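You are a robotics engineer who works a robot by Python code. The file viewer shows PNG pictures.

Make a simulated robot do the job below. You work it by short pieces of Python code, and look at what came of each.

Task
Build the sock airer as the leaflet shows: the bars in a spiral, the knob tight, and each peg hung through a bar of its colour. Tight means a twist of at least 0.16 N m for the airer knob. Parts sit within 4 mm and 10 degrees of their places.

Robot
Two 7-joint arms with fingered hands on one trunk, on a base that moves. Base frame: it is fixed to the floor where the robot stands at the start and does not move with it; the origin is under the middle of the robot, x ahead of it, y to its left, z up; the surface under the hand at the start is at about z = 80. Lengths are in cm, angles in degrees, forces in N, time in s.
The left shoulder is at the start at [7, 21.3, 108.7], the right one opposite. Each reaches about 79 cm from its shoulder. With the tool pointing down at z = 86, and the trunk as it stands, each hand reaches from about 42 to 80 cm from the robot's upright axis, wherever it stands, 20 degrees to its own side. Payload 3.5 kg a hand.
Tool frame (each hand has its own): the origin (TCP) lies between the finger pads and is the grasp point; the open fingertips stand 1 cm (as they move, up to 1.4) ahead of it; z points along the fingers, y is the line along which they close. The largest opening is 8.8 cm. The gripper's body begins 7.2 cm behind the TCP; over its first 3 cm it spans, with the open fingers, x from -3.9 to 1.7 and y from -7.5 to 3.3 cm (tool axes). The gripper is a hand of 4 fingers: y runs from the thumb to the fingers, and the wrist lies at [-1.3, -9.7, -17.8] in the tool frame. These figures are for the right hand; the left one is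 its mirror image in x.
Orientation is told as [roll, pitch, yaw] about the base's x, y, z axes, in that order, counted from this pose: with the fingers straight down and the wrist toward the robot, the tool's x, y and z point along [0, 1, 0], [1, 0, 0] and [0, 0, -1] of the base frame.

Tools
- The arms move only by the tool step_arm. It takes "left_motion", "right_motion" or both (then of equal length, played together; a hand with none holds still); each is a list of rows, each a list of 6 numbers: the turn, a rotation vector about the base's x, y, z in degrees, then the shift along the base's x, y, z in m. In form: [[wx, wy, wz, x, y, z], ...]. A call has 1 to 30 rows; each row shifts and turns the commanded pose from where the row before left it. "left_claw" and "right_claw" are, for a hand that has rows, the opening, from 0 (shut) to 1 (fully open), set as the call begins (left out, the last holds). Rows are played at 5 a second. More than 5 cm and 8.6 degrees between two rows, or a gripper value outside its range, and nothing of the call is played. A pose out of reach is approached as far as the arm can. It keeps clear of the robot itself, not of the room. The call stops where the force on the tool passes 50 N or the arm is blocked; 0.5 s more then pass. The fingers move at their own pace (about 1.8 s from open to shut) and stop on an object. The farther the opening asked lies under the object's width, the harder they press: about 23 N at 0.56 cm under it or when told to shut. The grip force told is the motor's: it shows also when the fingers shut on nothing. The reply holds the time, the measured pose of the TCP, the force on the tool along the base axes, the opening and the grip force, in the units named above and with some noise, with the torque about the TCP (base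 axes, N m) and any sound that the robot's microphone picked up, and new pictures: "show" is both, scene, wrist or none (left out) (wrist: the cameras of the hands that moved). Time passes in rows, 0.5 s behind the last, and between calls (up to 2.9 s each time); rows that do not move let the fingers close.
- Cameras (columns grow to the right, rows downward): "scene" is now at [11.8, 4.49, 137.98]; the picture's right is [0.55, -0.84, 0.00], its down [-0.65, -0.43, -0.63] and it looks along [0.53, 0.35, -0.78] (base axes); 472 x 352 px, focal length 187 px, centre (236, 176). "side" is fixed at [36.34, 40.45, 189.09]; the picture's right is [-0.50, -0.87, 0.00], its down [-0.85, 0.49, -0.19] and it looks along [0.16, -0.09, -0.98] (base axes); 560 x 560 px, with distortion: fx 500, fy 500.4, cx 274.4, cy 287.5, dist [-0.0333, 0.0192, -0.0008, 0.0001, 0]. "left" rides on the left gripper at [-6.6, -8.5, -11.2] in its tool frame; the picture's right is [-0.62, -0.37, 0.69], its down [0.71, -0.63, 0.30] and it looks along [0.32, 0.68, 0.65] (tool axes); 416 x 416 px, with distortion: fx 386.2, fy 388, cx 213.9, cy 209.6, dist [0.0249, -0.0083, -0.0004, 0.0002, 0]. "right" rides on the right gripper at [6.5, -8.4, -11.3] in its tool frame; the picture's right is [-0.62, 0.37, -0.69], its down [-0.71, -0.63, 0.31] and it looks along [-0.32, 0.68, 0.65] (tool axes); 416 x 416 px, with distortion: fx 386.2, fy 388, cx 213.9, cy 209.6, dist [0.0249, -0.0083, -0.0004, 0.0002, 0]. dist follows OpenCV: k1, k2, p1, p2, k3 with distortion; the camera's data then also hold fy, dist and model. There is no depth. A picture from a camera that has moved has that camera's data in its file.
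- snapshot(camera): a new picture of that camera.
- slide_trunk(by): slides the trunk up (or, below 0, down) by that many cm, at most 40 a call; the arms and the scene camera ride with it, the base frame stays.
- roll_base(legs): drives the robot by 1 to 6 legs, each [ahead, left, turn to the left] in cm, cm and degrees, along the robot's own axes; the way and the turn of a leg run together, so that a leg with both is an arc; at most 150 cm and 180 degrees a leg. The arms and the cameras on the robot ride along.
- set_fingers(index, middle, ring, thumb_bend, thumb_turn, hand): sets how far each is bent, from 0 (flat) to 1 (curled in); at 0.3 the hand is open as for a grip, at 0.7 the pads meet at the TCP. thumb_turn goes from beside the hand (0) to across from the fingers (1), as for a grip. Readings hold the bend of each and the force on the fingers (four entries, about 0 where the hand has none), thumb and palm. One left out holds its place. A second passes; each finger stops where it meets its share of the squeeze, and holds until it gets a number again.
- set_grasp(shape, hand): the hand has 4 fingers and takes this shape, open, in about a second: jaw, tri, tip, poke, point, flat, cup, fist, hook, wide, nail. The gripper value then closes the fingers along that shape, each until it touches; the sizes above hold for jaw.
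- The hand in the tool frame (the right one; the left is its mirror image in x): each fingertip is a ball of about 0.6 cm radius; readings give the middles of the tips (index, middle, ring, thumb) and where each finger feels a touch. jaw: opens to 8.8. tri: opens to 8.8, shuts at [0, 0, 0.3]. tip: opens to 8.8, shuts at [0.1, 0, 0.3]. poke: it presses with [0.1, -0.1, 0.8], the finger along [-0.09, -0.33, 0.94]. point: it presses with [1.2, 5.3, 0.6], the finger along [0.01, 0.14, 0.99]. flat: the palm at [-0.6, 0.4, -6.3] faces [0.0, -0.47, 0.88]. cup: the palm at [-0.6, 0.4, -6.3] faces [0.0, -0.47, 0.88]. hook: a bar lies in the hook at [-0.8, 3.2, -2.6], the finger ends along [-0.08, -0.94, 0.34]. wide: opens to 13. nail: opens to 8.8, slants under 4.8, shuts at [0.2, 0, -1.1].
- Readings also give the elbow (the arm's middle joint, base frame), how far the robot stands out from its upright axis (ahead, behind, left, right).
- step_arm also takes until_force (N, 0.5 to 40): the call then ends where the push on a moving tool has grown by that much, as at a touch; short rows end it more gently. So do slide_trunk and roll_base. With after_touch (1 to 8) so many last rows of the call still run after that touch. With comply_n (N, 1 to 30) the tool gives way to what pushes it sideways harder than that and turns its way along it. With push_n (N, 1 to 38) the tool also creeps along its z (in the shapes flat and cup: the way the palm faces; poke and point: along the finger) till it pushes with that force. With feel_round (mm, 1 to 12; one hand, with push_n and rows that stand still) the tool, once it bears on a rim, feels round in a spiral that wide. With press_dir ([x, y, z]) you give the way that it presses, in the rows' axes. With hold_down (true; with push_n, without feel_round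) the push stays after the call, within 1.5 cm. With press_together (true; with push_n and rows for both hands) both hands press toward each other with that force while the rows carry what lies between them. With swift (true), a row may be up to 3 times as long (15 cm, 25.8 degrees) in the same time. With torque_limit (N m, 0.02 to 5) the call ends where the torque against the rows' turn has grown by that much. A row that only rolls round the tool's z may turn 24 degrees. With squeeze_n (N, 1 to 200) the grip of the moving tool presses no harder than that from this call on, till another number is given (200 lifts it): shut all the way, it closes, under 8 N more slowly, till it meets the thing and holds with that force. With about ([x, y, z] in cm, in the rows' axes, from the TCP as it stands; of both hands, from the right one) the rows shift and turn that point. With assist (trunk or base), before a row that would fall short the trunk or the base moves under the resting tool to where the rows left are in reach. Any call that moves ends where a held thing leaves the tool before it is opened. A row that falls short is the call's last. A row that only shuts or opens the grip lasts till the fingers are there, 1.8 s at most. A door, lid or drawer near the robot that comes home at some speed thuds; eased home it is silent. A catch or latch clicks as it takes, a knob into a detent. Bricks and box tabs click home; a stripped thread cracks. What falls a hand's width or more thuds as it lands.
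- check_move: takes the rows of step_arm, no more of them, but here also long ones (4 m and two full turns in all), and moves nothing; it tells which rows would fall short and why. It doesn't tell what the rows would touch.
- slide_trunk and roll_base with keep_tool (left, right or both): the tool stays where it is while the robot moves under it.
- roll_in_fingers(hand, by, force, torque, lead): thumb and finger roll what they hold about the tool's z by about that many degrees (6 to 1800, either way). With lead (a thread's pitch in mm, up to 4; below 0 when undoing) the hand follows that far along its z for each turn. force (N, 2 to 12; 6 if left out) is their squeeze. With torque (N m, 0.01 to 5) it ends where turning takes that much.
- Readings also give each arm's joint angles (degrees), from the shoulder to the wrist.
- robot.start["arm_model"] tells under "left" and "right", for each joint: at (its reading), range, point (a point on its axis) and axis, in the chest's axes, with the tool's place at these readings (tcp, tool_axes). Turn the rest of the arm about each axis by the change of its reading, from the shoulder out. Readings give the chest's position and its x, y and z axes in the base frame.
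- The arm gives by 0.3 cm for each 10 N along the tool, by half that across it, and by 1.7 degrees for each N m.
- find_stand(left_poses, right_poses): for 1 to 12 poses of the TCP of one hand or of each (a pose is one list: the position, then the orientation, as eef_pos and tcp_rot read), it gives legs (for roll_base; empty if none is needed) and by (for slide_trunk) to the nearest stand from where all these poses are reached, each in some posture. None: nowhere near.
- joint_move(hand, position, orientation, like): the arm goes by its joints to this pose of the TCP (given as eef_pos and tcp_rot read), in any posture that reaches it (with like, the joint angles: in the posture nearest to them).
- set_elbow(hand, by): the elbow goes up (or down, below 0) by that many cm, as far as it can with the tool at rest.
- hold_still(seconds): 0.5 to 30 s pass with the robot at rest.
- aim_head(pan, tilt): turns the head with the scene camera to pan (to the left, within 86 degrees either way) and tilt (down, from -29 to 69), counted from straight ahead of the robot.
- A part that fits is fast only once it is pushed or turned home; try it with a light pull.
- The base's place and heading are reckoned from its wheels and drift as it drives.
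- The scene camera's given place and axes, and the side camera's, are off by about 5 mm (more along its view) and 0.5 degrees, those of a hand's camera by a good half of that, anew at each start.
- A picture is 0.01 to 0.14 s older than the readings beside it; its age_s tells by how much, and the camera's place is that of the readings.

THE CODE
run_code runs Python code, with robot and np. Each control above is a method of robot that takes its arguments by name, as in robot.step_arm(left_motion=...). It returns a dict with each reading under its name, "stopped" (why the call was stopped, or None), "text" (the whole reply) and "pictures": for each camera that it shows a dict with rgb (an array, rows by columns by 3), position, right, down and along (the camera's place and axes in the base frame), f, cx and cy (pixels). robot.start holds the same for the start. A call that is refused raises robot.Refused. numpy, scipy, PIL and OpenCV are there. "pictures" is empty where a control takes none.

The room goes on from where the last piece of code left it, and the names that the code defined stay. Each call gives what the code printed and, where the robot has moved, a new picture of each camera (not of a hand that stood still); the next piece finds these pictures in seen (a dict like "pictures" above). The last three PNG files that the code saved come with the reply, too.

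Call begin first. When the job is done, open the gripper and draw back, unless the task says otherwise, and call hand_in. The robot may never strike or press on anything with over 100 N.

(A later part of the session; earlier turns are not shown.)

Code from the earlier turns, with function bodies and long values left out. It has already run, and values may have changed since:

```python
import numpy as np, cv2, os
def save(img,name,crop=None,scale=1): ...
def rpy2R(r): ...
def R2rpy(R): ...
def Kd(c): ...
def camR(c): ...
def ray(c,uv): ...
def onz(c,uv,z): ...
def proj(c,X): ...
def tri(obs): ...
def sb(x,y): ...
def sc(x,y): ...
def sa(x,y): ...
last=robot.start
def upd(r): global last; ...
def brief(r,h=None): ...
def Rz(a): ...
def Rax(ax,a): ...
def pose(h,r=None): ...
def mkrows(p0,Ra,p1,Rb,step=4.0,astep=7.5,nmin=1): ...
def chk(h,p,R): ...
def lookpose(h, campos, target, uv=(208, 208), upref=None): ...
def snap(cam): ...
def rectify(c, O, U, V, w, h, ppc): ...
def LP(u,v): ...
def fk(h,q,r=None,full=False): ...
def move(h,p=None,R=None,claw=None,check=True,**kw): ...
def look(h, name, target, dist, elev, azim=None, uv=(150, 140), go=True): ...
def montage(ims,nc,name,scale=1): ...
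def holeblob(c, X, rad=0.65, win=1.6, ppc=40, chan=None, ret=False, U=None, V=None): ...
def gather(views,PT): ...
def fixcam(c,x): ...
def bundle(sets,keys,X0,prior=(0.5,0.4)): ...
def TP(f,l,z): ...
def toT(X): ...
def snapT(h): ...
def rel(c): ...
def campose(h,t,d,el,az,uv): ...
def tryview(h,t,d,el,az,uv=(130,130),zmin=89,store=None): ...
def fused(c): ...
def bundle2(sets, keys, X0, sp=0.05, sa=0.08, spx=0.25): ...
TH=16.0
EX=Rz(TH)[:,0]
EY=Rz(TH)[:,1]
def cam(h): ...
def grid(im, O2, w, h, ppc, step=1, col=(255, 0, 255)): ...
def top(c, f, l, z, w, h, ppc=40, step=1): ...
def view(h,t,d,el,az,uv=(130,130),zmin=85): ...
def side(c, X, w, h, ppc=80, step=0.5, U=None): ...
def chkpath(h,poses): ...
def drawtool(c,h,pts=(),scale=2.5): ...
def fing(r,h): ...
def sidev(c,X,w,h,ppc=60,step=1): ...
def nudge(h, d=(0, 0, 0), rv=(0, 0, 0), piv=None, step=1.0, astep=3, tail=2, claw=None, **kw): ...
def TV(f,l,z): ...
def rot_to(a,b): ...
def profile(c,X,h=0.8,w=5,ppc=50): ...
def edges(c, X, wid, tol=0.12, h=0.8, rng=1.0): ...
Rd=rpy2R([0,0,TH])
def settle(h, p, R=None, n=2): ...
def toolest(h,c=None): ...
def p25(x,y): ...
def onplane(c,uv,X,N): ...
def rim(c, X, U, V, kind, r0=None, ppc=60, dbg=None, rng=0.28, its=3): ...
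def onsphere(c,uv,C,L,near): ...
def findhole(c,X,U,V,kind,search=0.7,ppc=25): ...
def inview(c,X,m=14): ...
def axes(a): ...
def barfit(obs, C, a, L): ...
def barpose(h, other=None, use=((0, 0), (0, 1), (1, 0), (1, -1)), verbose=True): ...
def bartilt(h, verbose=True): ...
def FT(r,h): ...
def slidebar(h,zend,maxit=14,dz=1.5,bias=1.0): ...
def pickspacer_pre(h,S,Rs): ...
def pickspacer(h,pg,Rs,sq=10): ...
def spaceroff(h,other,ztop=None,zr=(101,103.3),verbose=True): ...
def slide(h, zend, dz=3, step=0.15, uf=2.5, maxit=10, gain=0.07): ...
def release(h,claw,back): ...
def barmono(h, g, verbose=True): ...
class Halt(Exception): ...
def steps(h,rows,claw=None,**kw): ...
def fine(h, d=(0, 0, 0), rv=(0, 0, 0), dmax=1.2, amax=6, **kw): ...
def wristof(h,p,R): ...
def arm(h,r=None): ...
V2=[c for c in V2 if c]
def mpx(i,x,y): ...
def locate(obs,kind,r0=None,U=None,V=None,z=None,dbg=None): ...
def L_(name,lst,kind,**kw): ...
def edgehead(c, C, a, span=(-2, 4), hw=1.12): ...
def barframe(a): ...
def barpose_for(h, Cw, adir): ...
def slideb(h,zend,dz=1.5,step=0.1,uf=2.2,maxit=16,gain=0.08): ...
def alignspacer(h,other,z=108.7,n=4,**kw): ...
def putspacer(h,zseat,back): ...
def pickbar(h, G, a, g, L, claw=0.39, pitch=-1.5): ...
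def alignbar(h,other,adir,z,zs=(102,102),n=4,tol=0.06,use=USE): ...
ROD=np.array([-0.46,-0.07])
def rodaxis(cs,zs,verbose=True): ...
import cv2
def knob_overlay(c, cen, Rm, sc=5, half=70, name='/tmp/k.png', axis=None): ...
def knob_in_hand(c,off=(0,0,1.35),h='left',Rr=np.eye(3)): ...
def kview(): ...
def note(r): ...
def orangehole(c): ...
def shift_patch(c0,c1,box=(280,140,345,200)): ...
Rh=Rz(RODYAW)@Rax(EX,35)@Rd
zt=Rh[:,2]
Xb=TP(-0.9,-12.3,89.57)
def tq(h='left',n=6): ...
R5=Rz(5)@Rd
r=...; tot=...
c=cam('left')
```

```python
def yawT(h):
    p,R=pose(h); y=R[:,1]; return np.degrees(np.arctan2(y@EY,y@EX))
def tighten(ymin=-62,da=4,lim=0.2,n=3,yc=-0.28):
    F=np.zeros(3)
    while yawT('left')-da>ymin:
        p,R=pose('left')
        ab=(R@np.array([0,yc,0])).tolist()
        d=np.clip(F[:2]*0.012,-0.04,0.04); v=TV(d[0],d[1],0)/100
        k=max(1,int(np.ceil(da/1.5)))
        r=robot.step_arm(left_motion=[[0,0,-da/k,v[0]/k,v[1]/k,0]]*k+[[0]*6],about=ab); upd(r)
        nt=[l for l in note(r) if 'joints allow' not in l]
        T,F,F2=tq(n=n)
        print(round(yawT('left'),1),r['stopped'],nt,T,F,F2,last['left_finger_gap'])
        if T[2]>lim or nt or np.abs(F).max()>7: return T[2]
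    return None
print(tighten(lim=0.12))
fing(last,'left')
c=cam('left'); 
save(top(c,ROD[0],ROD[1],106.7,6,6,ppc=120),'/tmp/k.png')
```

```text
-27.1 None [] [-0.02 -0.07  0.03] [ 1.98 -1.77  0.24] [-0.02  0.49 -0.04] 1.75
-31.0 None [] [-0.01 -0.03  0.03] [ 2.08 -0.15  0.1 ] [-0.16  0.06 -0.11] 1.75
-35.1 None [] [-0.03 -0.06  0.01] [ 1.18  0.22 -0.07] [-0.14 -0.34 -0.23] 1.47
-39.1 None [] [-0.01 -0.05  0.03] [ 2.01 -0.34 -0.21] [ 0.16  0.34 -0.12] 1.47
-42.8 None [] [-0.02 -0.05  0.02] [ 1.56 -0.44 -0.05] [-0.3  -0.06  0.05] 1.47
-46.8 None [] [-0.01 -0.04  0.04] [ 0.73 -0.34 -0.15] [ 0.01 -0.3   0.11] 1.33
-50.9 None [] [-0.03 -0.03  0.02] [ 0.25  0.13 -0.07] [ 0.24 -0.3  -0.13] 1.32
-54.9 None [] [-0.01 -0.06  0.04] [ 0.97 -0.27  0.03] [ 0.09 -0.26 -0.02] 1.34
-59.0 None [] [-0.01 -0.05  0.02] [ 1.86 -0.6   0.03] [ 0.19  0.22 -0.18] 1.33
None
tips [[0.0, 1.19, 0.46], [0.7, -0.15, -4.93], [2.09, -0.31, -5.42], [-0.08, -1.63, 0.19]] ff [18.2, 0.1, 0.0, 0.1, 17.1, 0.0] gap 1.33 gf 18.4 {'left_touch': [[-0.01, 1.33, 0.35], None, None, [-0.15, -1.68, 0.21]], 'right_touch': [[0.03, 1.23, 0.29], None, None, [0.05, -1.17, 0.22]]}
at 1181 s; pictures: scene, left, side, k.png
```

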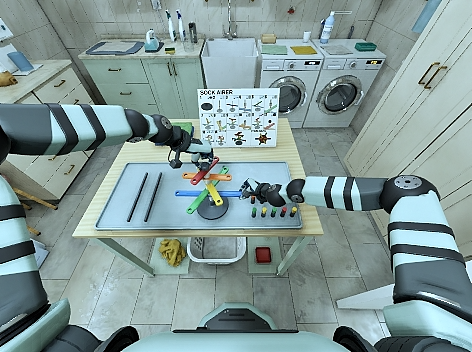

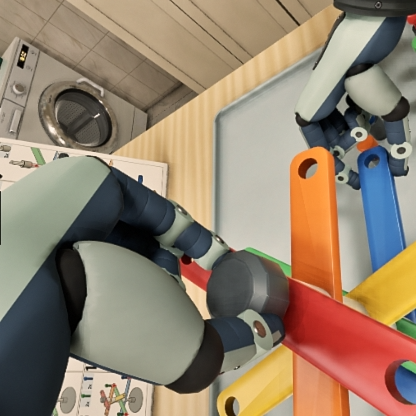

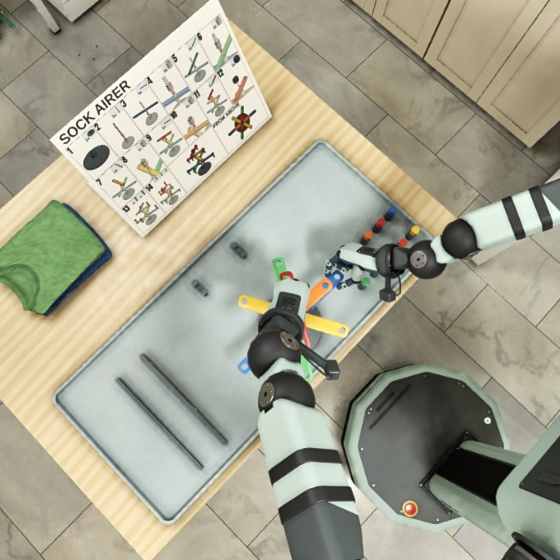

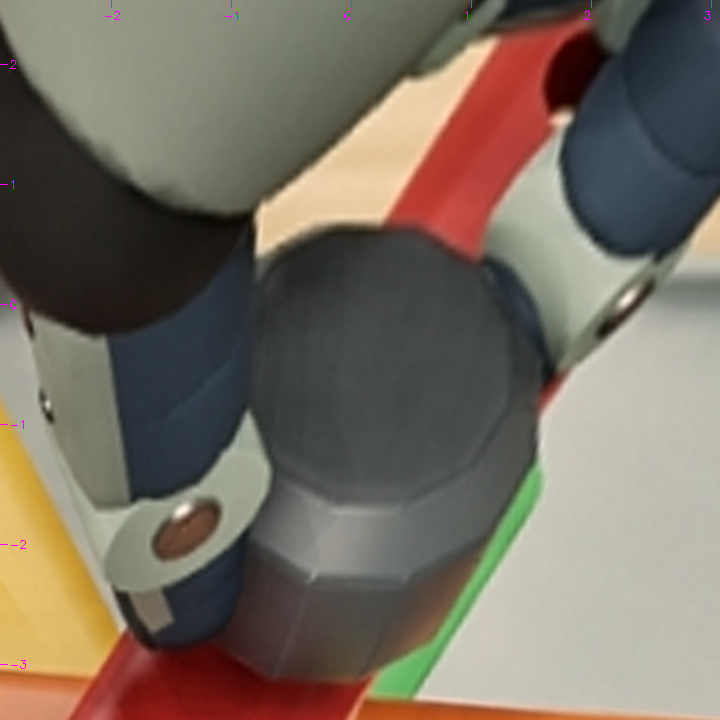

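```python
r=steps('left',[[0]*6]*5,claw=0.48,squeeze_n=12)
r=nudge('left',TV(0,0,0.1),tail=3)
print(toT(pose('left')[0]))
cL0=cam('left')
for i in range(4):
    r=robot.roll_in_fingers(hand='left',by=90,force=7,torque=0.10,lead=0.5); upd(r)
    s=shift_patch(cL0,cam('left'))
    print(i,r['stopped'],note(r),r['left_ft_torque'],s)
    rolled=[float(l.split(':')[1]) for l in note(r) if l.startswith('fingers rolled')][0]
    if r['stopped'] or rolled<70 or len(note(r))>2 or abs(s[0])>4 or abs(s[1])>4: break
brief(r,'left'); print(toT(pose('left')[0])); fing(r,'left')
c=cam('left'); 
save(top(c,ROD[0],ROD[1],106.7,6,6,ppc=120),'/tmp/k.png')
```

```text
[ -0.26  -0.34 106.18]
0 None ['fingers rolled: 88.0', 'strokes: 5'] [-0.04, 0.01, 0.0] (np.int64(0), np.int64(0), 0.99)
1 None ['fingers rolled: 90.0', 'strokes: 4'] [-0.04, -0.02, 0.01] (np.int64(0), np.int64(0), 0.99)
2 None ['fingers rolled: 88.0', 'strokes: 4'] [0.03, -0.01, 0.0] (np.int64(0), np.int64(0), 0.99)
3 None ['fingers rolled: 88.0', 'strokes: 4'] [0.02, -0.04, 0.0] (np.int64(0), np.int64(0), 0.99)
left pos [45.87, 30.85, 106.13] rot [-0.2, -0.4, -43.0] F [0.1, -0.5, 0.6] T [0.02, -0.04, 0.0] gap 3.37 gf 0.0 q [133.1, 23.6, 29.5, 94.4, 5.5, -25.0, -63.0]
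[ -0.28  -0.36 106.13]
tips [[-0.04, 2.2, 0.32], [0.66, -0.31, -4.28], [2.11, -0.46, -4.87], [0.0, -2.65, 0.23]] ff [0.0, 0.0, 0.1, 0.0, 0.1, 0.1] gap 3.37 gf 0.0 {'right_touch': [[0.0, 1.1, 0.26], None, None, [0.03, -1.27, 0.15]]}
at 1231 s; pictures: scene, left, side, k.png
```

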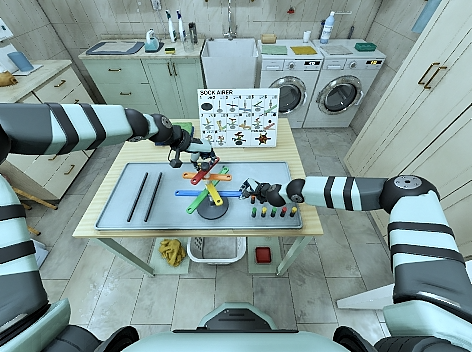

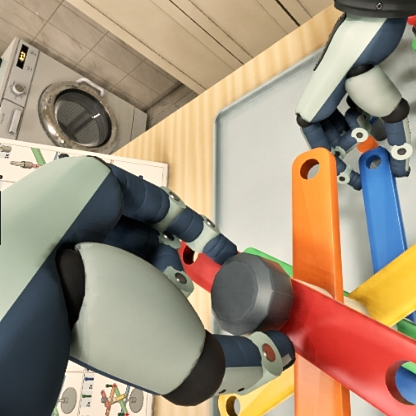

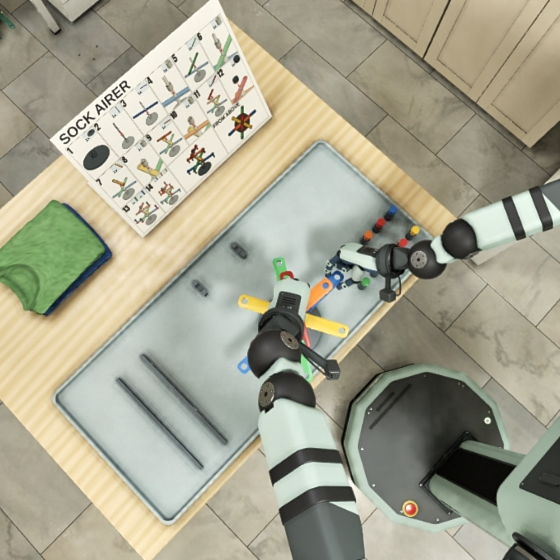

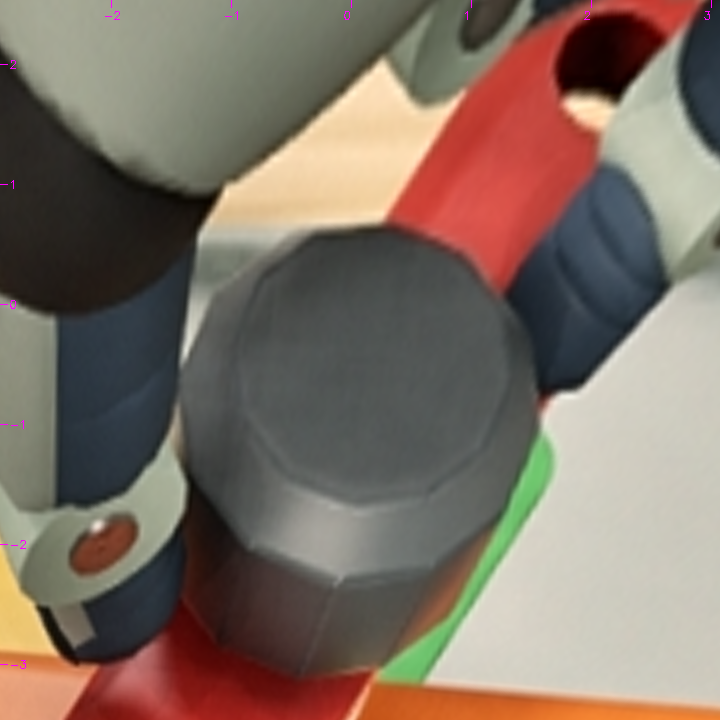

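```python
r=steps('left',[[0]*6]*3,claw=0.5)
r=move('left',TP(ROD[0]+0.2,ROD[1]+0.0,106.0),Rz(8)@Rd,step=0.5,astep=5)
print(toT(pose('left')[0]))
r=steps('left',[[0]*6]*4,claw=0.0,squeeze_n=13)
r=robot.hold_still(seconds=0.6); upd(r); fing(r,'left')
print('shut',tq(n=3))
c0=cam('left')
print(tighten(ymin=-14,da=3,lim=0.18,yc=-0.2))
fing(last,'left')
c=cam('left'); 
montage([top(c0,ROD[0],ROD[1],106.7,6,6,ppc=120),top(c,ROD[0],ROD[1],106.7,6,6,ppc=120)],2,'/tmp/k.png')
```

```text
[ -0.03  -0.04 105.97]
tips [[-0.01, 1.44, 0.35], [0.69, -0.24, -5.05], [2.12, -0.35, -5.48], [0.0, -2.3, 0.32]] ff [12.7, 0.1, 0.0, 0.0, 13.2, 0.0] gap 2.29 gf 12.6 {'left_touch': [[0.06, 1.07, 0.28], None, None, [-0.02, -1.88, 0.23]], 'right_touch': [[0.02, 1.15, 0.28], None, None, [0.05, -1.34, 0.22]]}
shut (array([0.02, 0.02, 0.02]), array([-1.03, -1.19,  0.16]), array([0.18, 0.56, 0.18]))
5.0 None [] [0.   0.04 0.03] [-1.73 -1.15 -0.02] [-0.13  0.52  0.11] 2.29
2.5 None [] [0.01 0.02 0.02] [-1.6  -0.39 -0.01] [ 0.07  0.22 -0.1 ] 2.23
-0.7 None [] [-0.    0.    0.03] [-1.35 -0.25  0.23] [-0.14  0.19  0.06] 1.81
-3.8 None [] [0.   0.01 0.01] [-0.31  1.82  0.03] [ 0.09 -0.12  0.22] 1.81
-7.0 None [] [ 0.02 -0.07  0.04] [-0.91 -0.43  0.04] [0.02 0.42 0.11] 1.83
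-9.9 None [] [ 0.   -0.09  0.02] [-0.3  -2.35  0.02] [-0.11  0.84 -0.1 ] 1.8
-13.1 None [] [-0.   -0.1   0.04] [-0.81 -2.41  0.19] [-0.03  0.8   0.18] 1.81
None
tips [[-0.11, 1.1, 0.34], [0.69, -0.24, -5.05], [2.12, -0.35, -5.48], [0.01, -1.98, 0.21]] ff [11.3, 0.0, 0.1, 0.0, 11.8, 0.0] gap 1.81 gf 13.1 {'left_touch': [[0.06, 1.08, 0.37], None, None, [-0.01, -2.04, 0.14]], 'right_touch': [[0.0, 1.03, 0.33], None, None, [-0.03, -1.31, 0.21]]}
at 1256 s; pictures: scene, left, side, k.png
```

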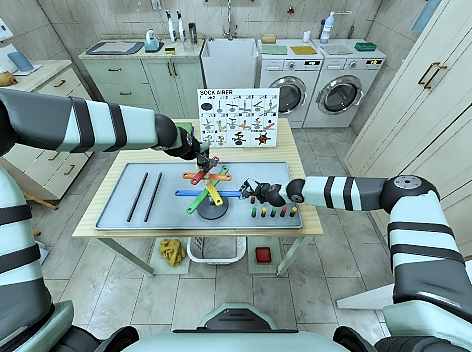

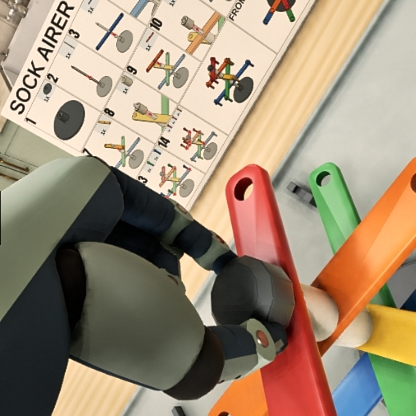

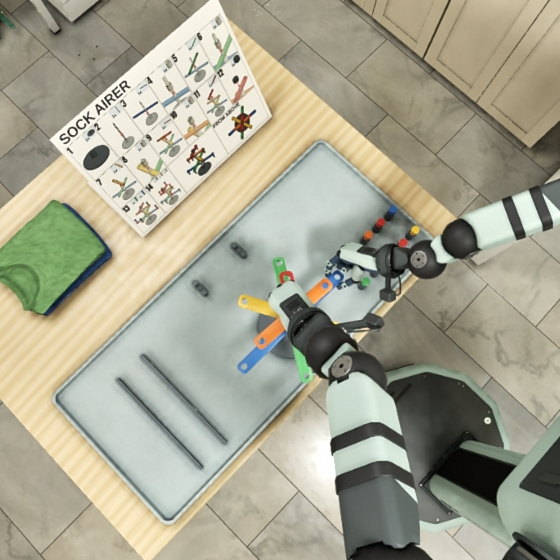

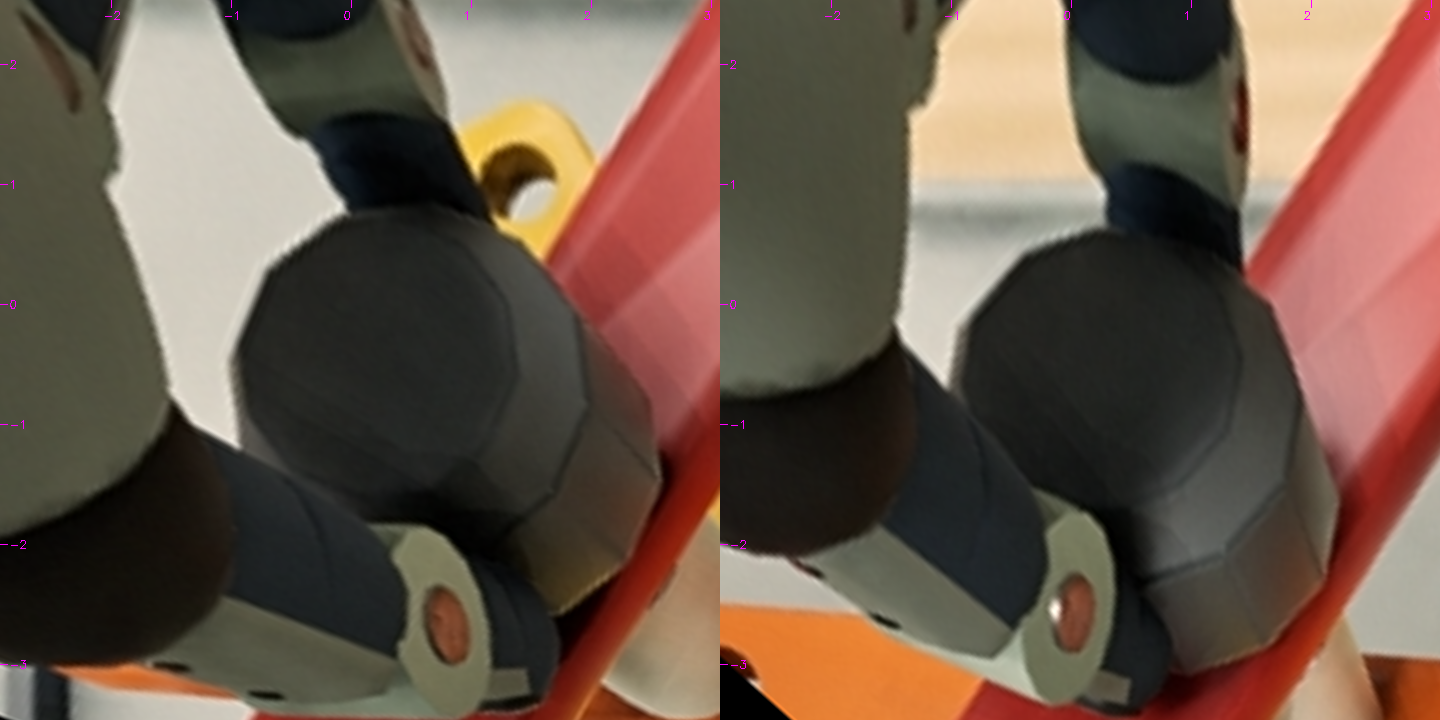

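```python
r=steps('left',[[0]*6]*5,claw=0.5)
r=steps('right',[[0]*6]*5,claw=0.5)
r=nudge('right',-zt*12,step=2)
r=nudge('right',TV(0,-4,5),step=2)
cR=view('right',TP(ROD[0],ROD[1],105.0),20,-1,TH+75,(120,120),zmin=95)
if cR is not None:
    a=sidev(cR,TP(ROD[0],ROD[1],105.0),6,6,ppc=150)
    a=(255*(np.array(a)/255.)**0.7).astype(np.uint8)
    save(a,'/tmp/k.png')
```

```text
[  4.28  -7.53 103.42] [ -6.27 -46.16  95.95] ok 101.0
at 1267 s; pictures: scene, right, left, side, k.png
```

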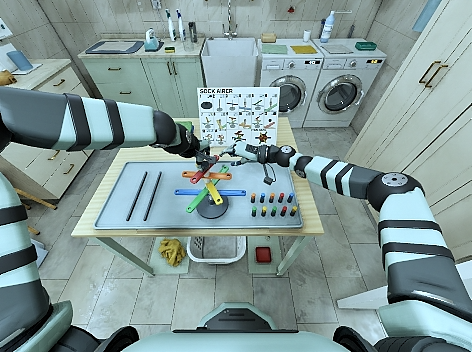

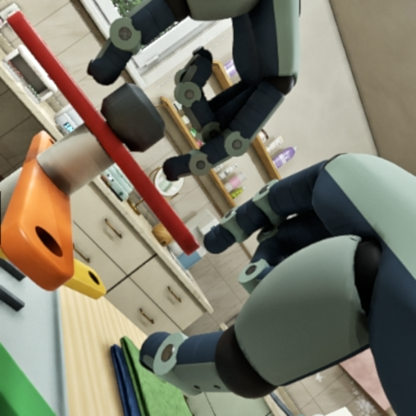

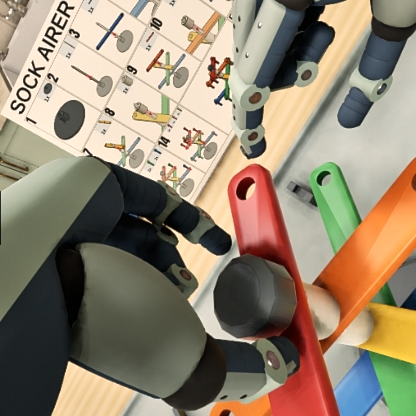

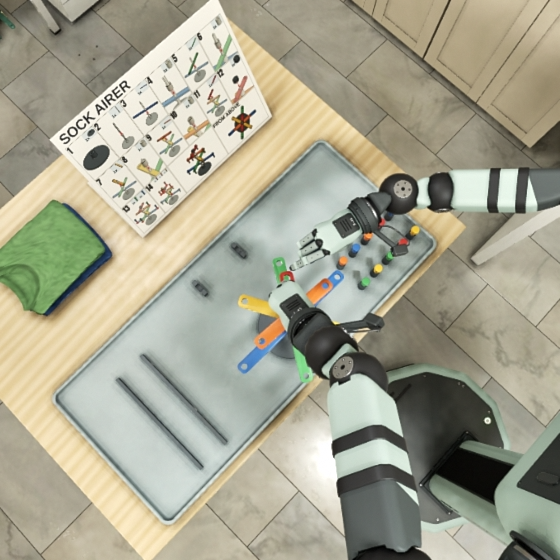

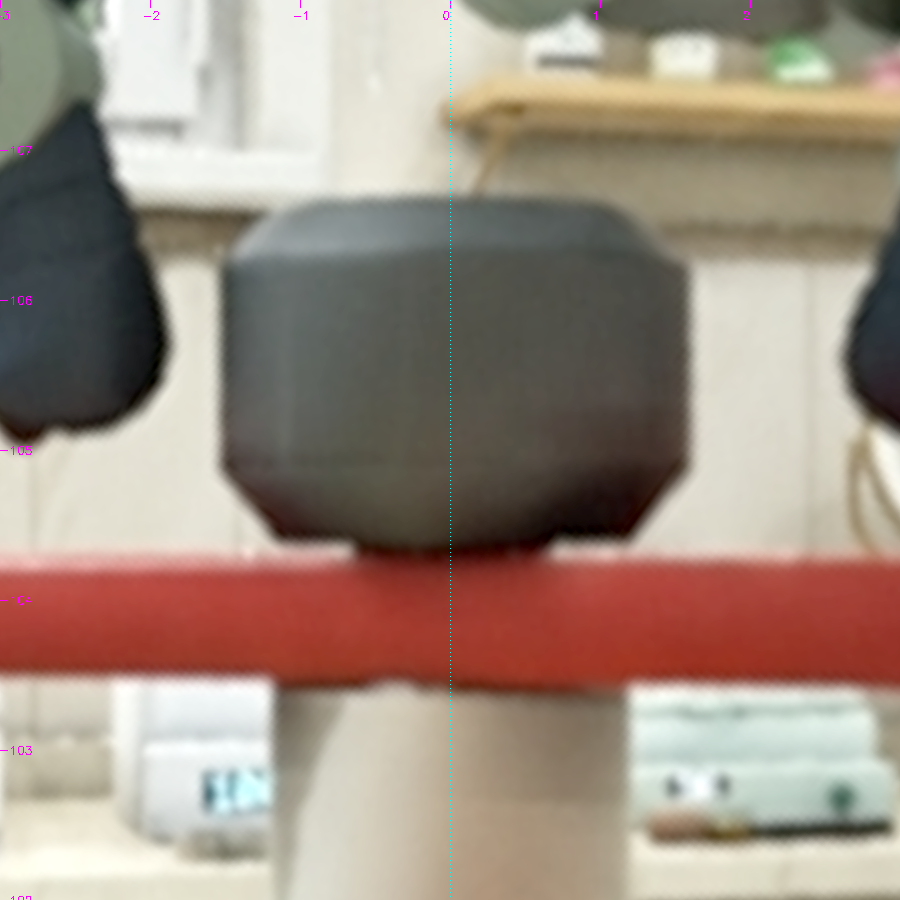

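```python
r=nudge('right',TV(-0.5,-2,0),step=1,tail=4)
cRf=cam('right')
def kheight(c=None):
    c=dict(cRf); c['rgb']=snap('right')['rgb']
    a=np.array(sidev(c,TP(ROD[0],ROD[1],105.0),6,6,ppc=100)).astype(float)
    g=a.mean(2)
    def edge(pr,i0,i1,sgn):
        d=sgn*np.gradient(cv2.GaussianBlur(pr.reshape(-1,1),(1,0+9),2).ravel()); j=i0+np.argmax(d[i0:i1]); w=np.clip(d[j-6:j+7],0,None)**2
        return 108-((np.arange(j-6,j+7)*w).sum()/w.sum())/100
    topz=edge(g[:,240:285].mean(1),105,165,-1)
    barb=edge(g[:,60:140].mean(1),425,480,1)
    return round(topz,3),round(barb,3),round(topz-barb,3),a.astype(np.uint8)
h0=kheight(); print(h0[:3]); print(kheight()[:3])
r=move('left',TP(ROD[0]+0.1,ROD[1]-0.05,105.95),None,step=0.5)
ims=[h0[3]]
for i in range(2):
    r=robot.roll_in_fingers(hand='left',by=135,force=8,torque=0.10,lead=0.3); upd(r)
    hh=kheight(); ims.append(hh[3])
    print(i,r['stopped'],note(r),hh[:3])
    if r['stopped']: break
montage(ims,3,'/tmp/k.png')
```

```text
(np.float64(106.711), np.float64(103.453), np.float64(3.258))
(np.float64(106.711), np.float64(103.453), np.float64(3.258))
0 the twist at the wrist rose to the torque asked for ['fingers rolled: 21.0', 'strokes: 1', 'stopped: the twist at the wrist rose to the torque asked for'] (np.float64(106.719), np.float64(103.463), np.float64(3.256))
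at 1275 s; pictures: scene, right, left, side, k.png
```

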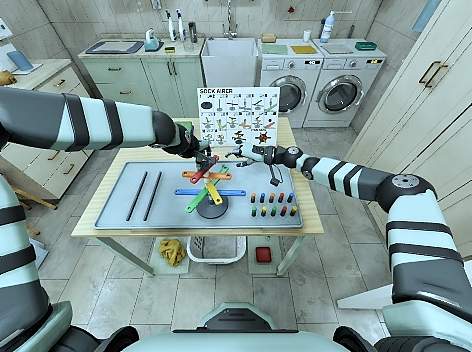

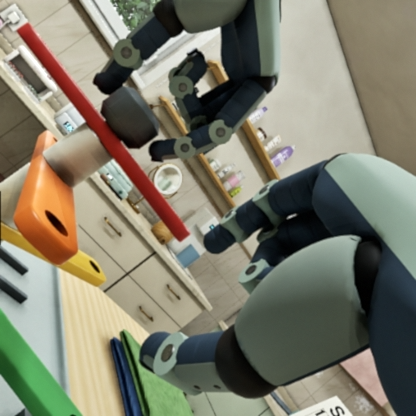

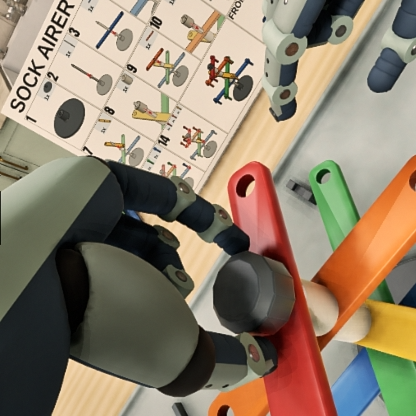

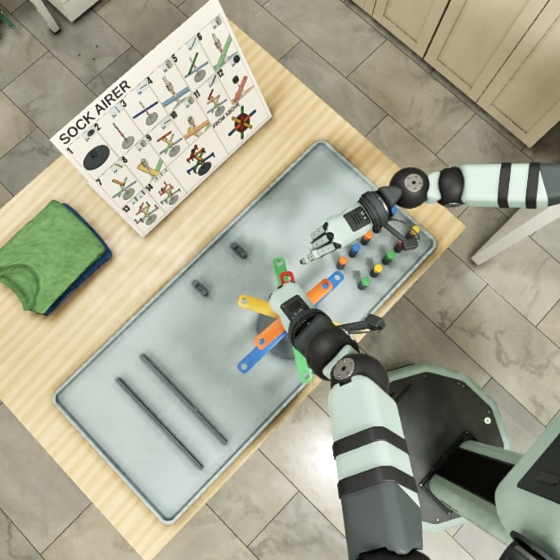

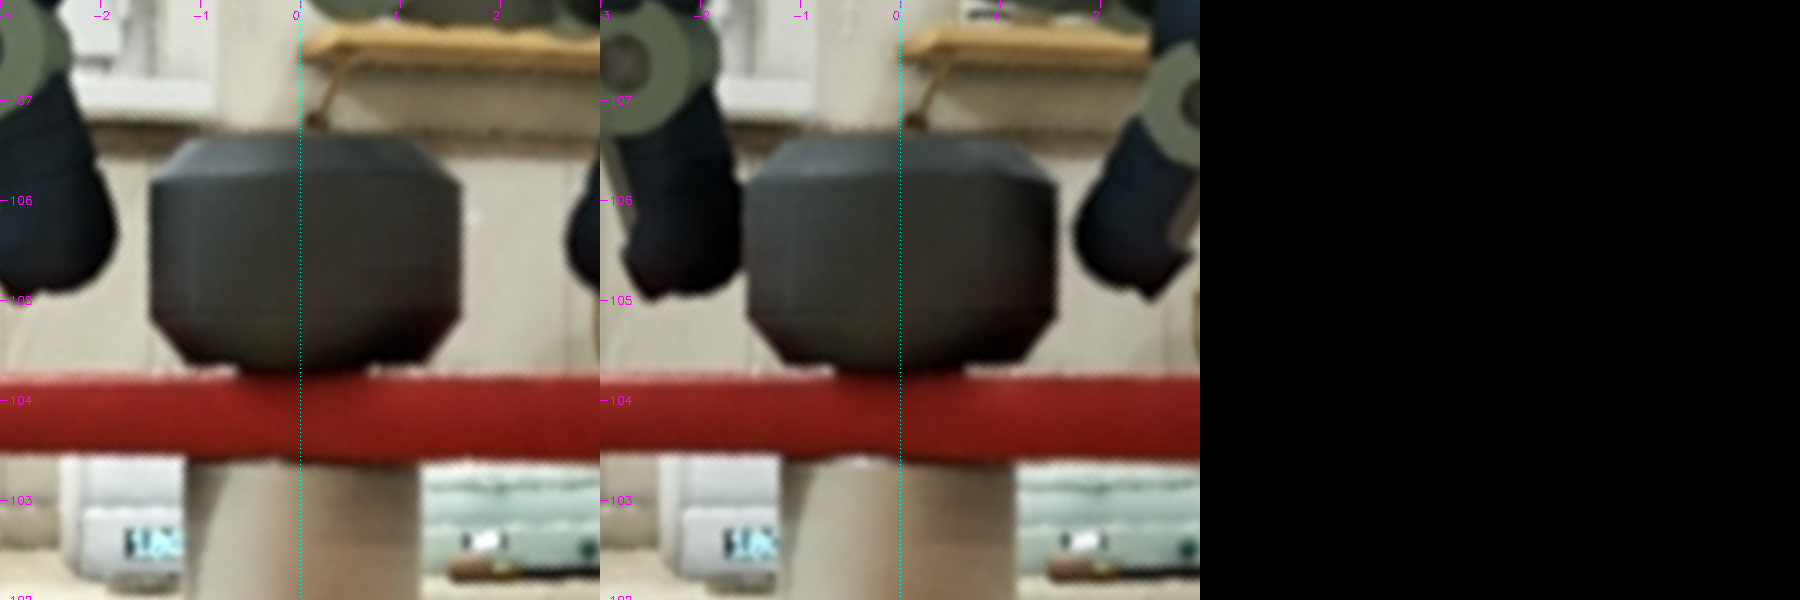

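```python
r=steps('left',[[0]*6]*3,claw=0.5)
r=move('left',TP(ROD[0]+0.12,ROD[1]-0.08,105.95),Rz(8)@Rd,step=0.5,astep=5)
print(toT(pose('left')[0]))
c=cam('left'); i0=top(c,ROD[0],ROD[1],106.65,6,6,ppc=110)
r=steps('left',[[0]*6]*4,claw=0.0,squeeze_n=13)
r=robot.hold_still(seconds=0.6); upd(r); fing(r,'left')
print('shut',tq(n=3)); h0=kheight()
print(tighten(ymin=-25,da=3,lim=0.10,yc=-0.2))
fing(last,'left'); h1=kheight(); print(h0[:3],h1[:3])
c=cam('left'); 
montage([i0,top(c,ROD[0],ROD[1],106.65,6,6,ppc=110)],2,'/tmp/k.png')
```

```text
[ -0.36  -0.11 105.94]
tips [[-0.11, 1.78, 0.44], [0.69, -0.16, -4.92], [2.14, -0.42, -5.51], [-0.2, -2.05, 0.13]] ff [13.8, 0.0, 0.0, 0.0, 11.8, 0.0] gap 2.48 gf 13.2 {'left_touch': [[-0.17, 1.4, 0.39], None, None, [0.03, -1.81, 0.19]]}
shut (array([-0.01,  0.01,  0.08]), array([ 0.76,  2.52, -0.02]), array([-0.03,  0.08,  0.15]))
5.3 None [] [0.02 0.01 0.13] [-0.39  3.12  0.04] [ 0.02 -0.01  0.13] 2.46
0.127
tips [[-0.19, 1.56, 0.26], [0.69, -0.16, -4.92], [2.14, -0.42, -5.51], [-0.25, -2.23, 0.28]] ff [13.0, 0.0, 0.1, 0.1, 12.3, 0.0] gap 2.46 gf 13.2 {'left_touch': [[-0.19, 1.4, 0.32], None, None, [-0.11, -1.79, 0.22]]}
(np.float64(106.709), np.float64(103.507), np.float64(3.202)) (np.float64(106.703), np.float64(103.498), np.float64(3.205))
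at 1285 s; pictures: scene, left, side, k.png
```

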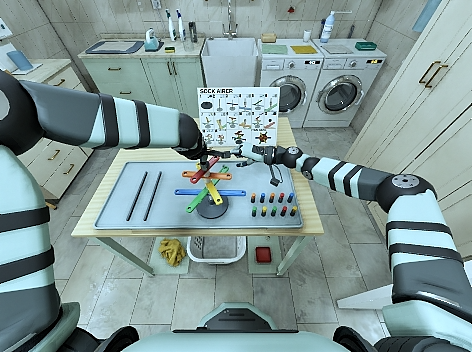

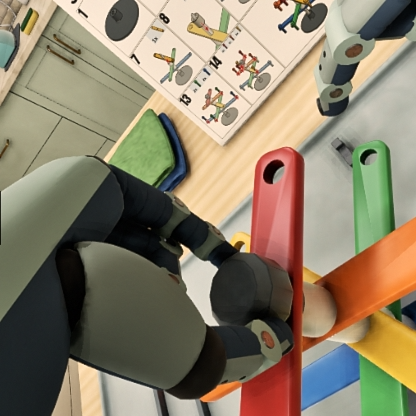

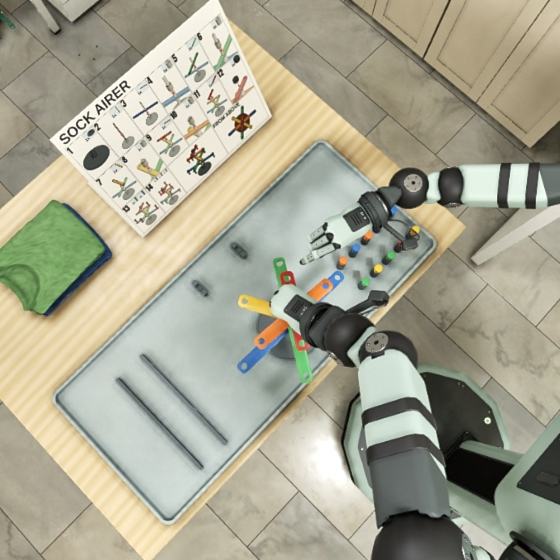

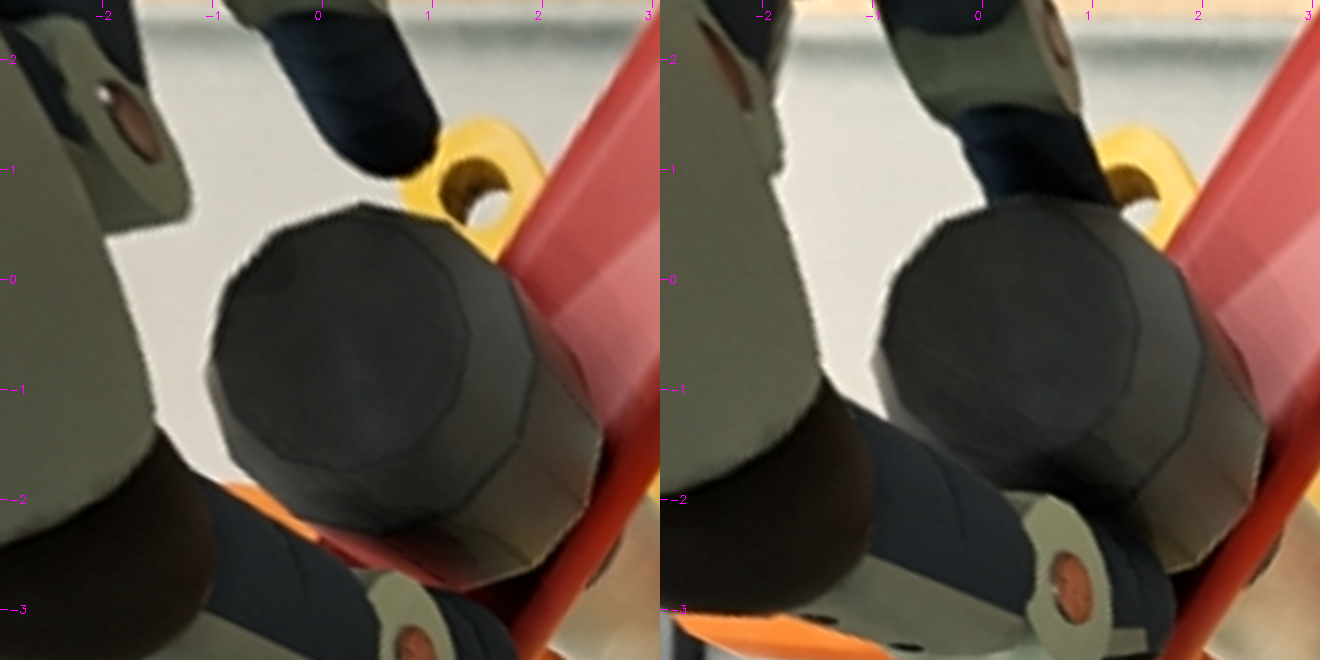

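```python
r=fine('left',TV(0,0.05,0),tail=3)
r=nudge('right',TV(-1,-8,0),step=2)
pA=Xb-zt*0.28-zt*12
r=move('right',pA,Rh,claw=0.5,step=2,astep=6)
r=move('right',Xb-zt*3.5,Rh,step=1.5,until_force=5)
c=cam('right')
print(rim(c,TP(-0.94,-13.18,89.97),EX,EY,'round',0.6)[0] if False else '')
save(top(c,-1,-11,89.97,8,8,ppc=90),'/tmp/k.png')
print(tq(n=3))
```

```text
(array([ 0.01, -0.01,  0.16]), array([-0.22,  0.27,  0.36]), array([ 0.22, -0.09, -0.19]))
at 1296 s; pictures: scene, right, side, k.png
```

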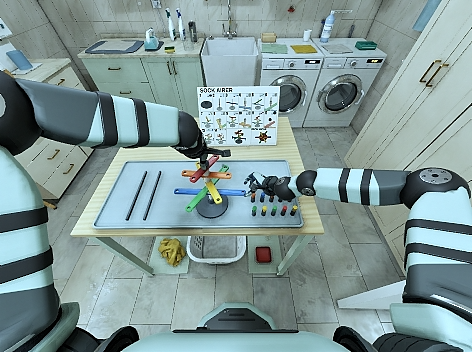

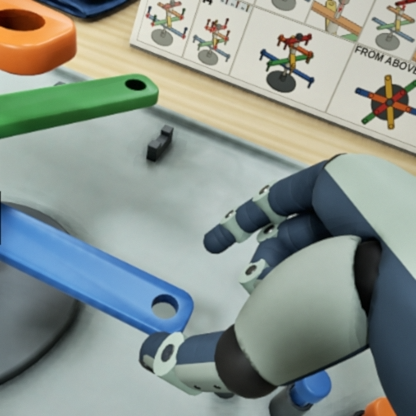

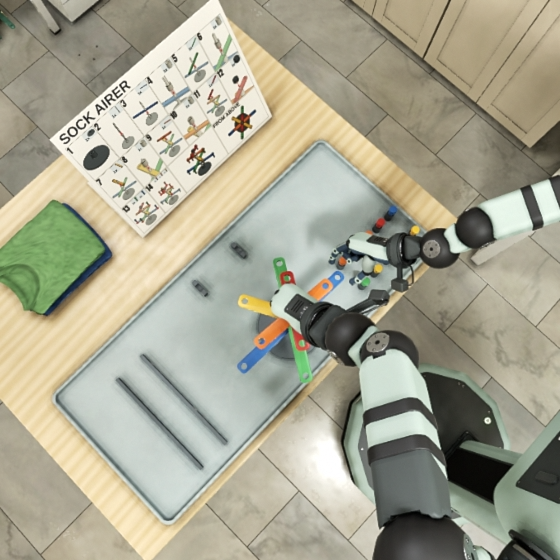

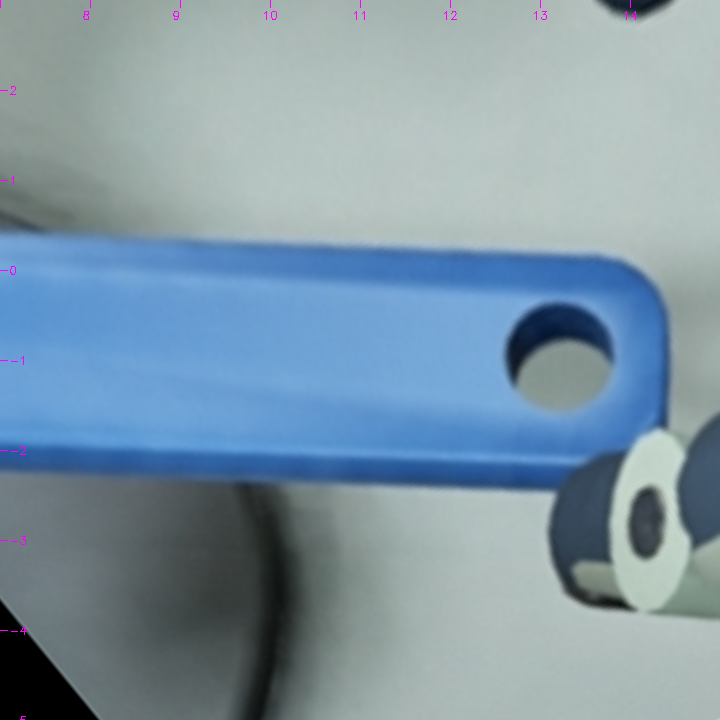

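```python
r=move('right',Xb-zt*0.28,Rh,step=0.7,until_force=4)
r=steps('right',[[0]*6]*4,claw=0.0,squeeze_n=8)
r=robot.hold_still(seconds=1.0); upd(r)
fing(r,'right'); print(tq(n=4))
c0=cam('left')
print(tighten(ymin=-20,da=1.5,lim=0.235,yc=-0.2,n=4))
fing(last,'left')
print(tq(n=8))
c=cam('left'); 
montage([top(c0,ROD[0],ROD[1],106.65,6,6,ppc=110),top(c,ROD[0],ROD[1],106.65,6,6,ppc=110)],2,'/tmp/k.png')
```

```text
tips [[0.01, 1.31, 0.41], [-0.75, -0.35, -4.96], [-2.18, -0.36, -5.47], [0.04, -1.73, 0.2]] ff [7.5, 0.0, 0.0, 0.1, 7.5, 0.0] gap 1.95 gf 8.2 {'left_touch': [[-0.13, 1.42, 0.29], None, None, [0.14, -1.8, 0.22]], 'right_touch': [[0.04, 1.0, 0.28], None, None, [0.01, -1.4, 0.19]]}
(array([ 0.02, -0.  ,  0.14]), array([-0.63,  0.6 ,  0.12]), array([-0.13,  0.1 , -0.13]))
3.6 None [] [0.02 0.01 0.12] [-0.84  0.96  0.05] [-0.04  0.01 -0.03] 2.42
2.3 None [] [-0.   -0.    0.12] [-1.15  1.33 -0.05] [ 0.1  -0.36 -0.01] 2.4
0.7 None [] [ 0.03 -0.02  0.14] [-0.62  1.31 -0.16] [ 0.13 -0.26  0.12] 2.4
-0.9 None [] [ 0.01 -0.02  0.09] [-0.63 -1.92  0.09] [-0.03  0.81  0.02] 2.42
-2.2 None [] [-0.01 -0.05  0.07] [ 0.43 -2.81  0.12] [-0.05  1.05 -0.08] 2.44
-3.6 None [] [ 0.01 -0.02  0.12] [-0.59 -2.27  0.07] [ 0.11  1.05 -0.09] 2.44
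-5.2 None [] [0.02 0.   0.15] [-1.33 -0.83  0.  ] [-0.13  0.71  0.01] 2.44
-6.7 None [] [-0.01  0.03  0.14] [-0.83 -1.23  0.02] [-0.1   1.31 -0.06] 2.41
-8.3 None [] [0.   0.02 0.2 ] [-0.23 -1.19  0.05] [-0.02  1.   -0.06] 2.34
-9.5 None [] [ 0.03 -0.01  0.17] [-0.75 -0.48  0.06] [-0.13  0.3   0.11] 2.35
-11.4 None [] [0.01 0.03 0.14] [ 1.25  1.41 -0.62] [ 0.08 -0.4  -0.13] 2.28
-12.6 None [] [0.02 0.04 0.17] [ 1.15  0.84 -0.67] [-0.24 -0.41  0.11] 2.27
-14.3 None [] [0.02 0.04 0.15] [-0.28  1.31 -1.03] [-0.   -0.37 -0.02] 2.3
-15.5 None [] [-0.01  0.04  0.2 ] [ 0.66  0.03 -1.09] [0.09 0.44 0.12] 2.3
-17.1 None [] [-0.    0.05  0.25] [ 0.49 -0.24 -1.15] [0.03 0.38 0.06] 2.3
0.252
tips [[0.02, 1.76, 0.42], [0.69, -0.16, -4.92], [2.14, -0.42, -5.51], [-0.03, -1.97, 0.22]] ff [13.2, 0.0, 0.0, 0.1, 12.1, 0.1] gap 2.3 gf 13.2 {'left_touch': [[-0.07, 1.35, 0.18], None, None, [-0.16, -1.72, 0.22]], 'right_touch': [[0.04, 0.98, 0.33], None, None, [-0.02, -1.4, 0.27]]}
(array([0.02, 0.05, 0.26]), array([ 0.54, -0.09, -1.2 ]), array([ 0.05, -0.09, -0.08]))
at 1348 s; pictures: scene, right, left, side, k.png
```

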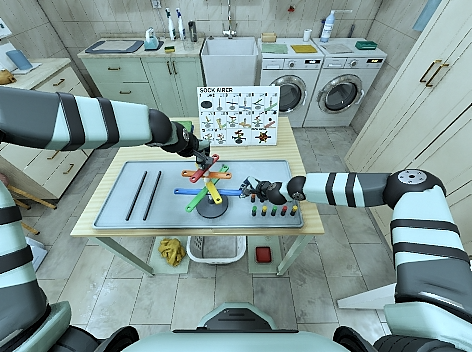

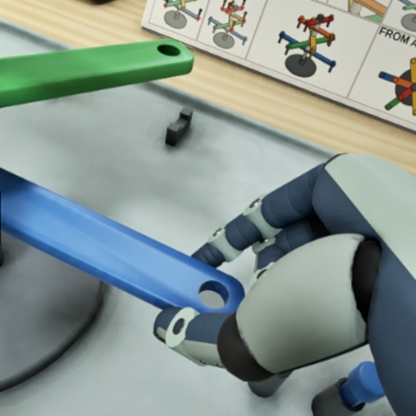

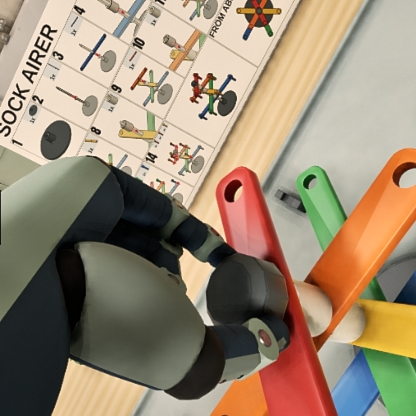

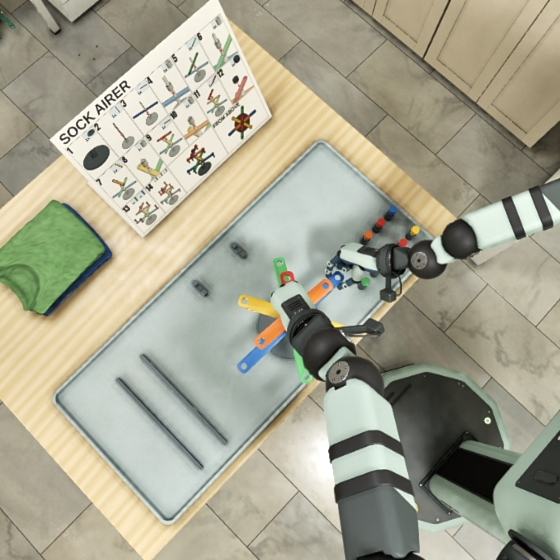

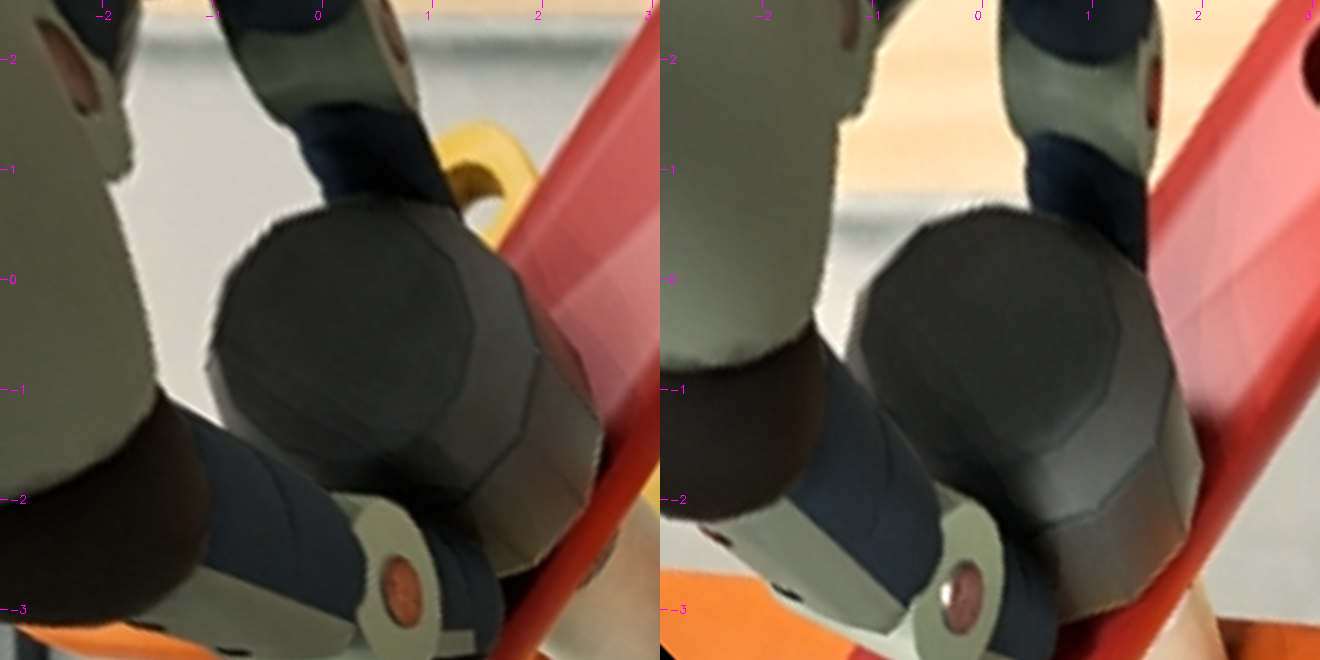

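```python
r=steps('left',[[0]*6]*6,claw=0.52); print(note(r))
print(tq(n=4))
c=cam('left'); i1=top(c,ROD[0],ROD[1],106.65,6,6,ppc=110)
r=nudge('left',TV(0,0,6),step=1.5)
r=steps('right',[[0]*6]*5,claw=0.5)
r=nudge('right',-zt*10,step=2)
r=move('left',TP(-8,24,112),Rz(-10)@Rd,step=2.5)
brief(r,'left'); brief(r,'right')
save(i1,'/tmp/k.png')
print([ (np.round(toT(v['position']),1)) for v in V2])
```

```text
["left joints allow a turn about the tool's z of: [140.0, -90.0]"]
(array([ 0.  , -0.  , -0.01]), array([-0.07,  0.07,  0.02]), array([-0.04, -0.32, -0.03]))
left pos [31.75, 51.92, 111.86] rot [-0.4, -0.4, 6.0] F [-0.4, -0.7, -0.3] T [0.03, 0.01, -0.01] gap 4.56 gf 0.1 q [170.5, 59.1, 18.4, 114.3, 48.3, -10.8, -52.8]
right pos [49.83, 13.62, 98.04] rot [34.9, 0.2, 13.6] F [0.2, -0.5, -1.4] T [0.02, -0.02, 0.01] gap 4.49 gf 0.2 q [104.5, 43.5, 61.0, 109.2, 24.4, 18.5, -18.4]
[array([ -0.7, -17.2, 113.6]), array([ -7.9, -26.2, 115.7]), array([-16.4, -12.9, 117.4]), array([ -9.9, -24.7, 113.4]), array([-15.8, -26. , 111.2]), array([-12.4, -38.2, 109.9]), array([ -9.9, -40.7, 106.4])]
at 1361 s; pictures: scene, right, left, side, k.png
```

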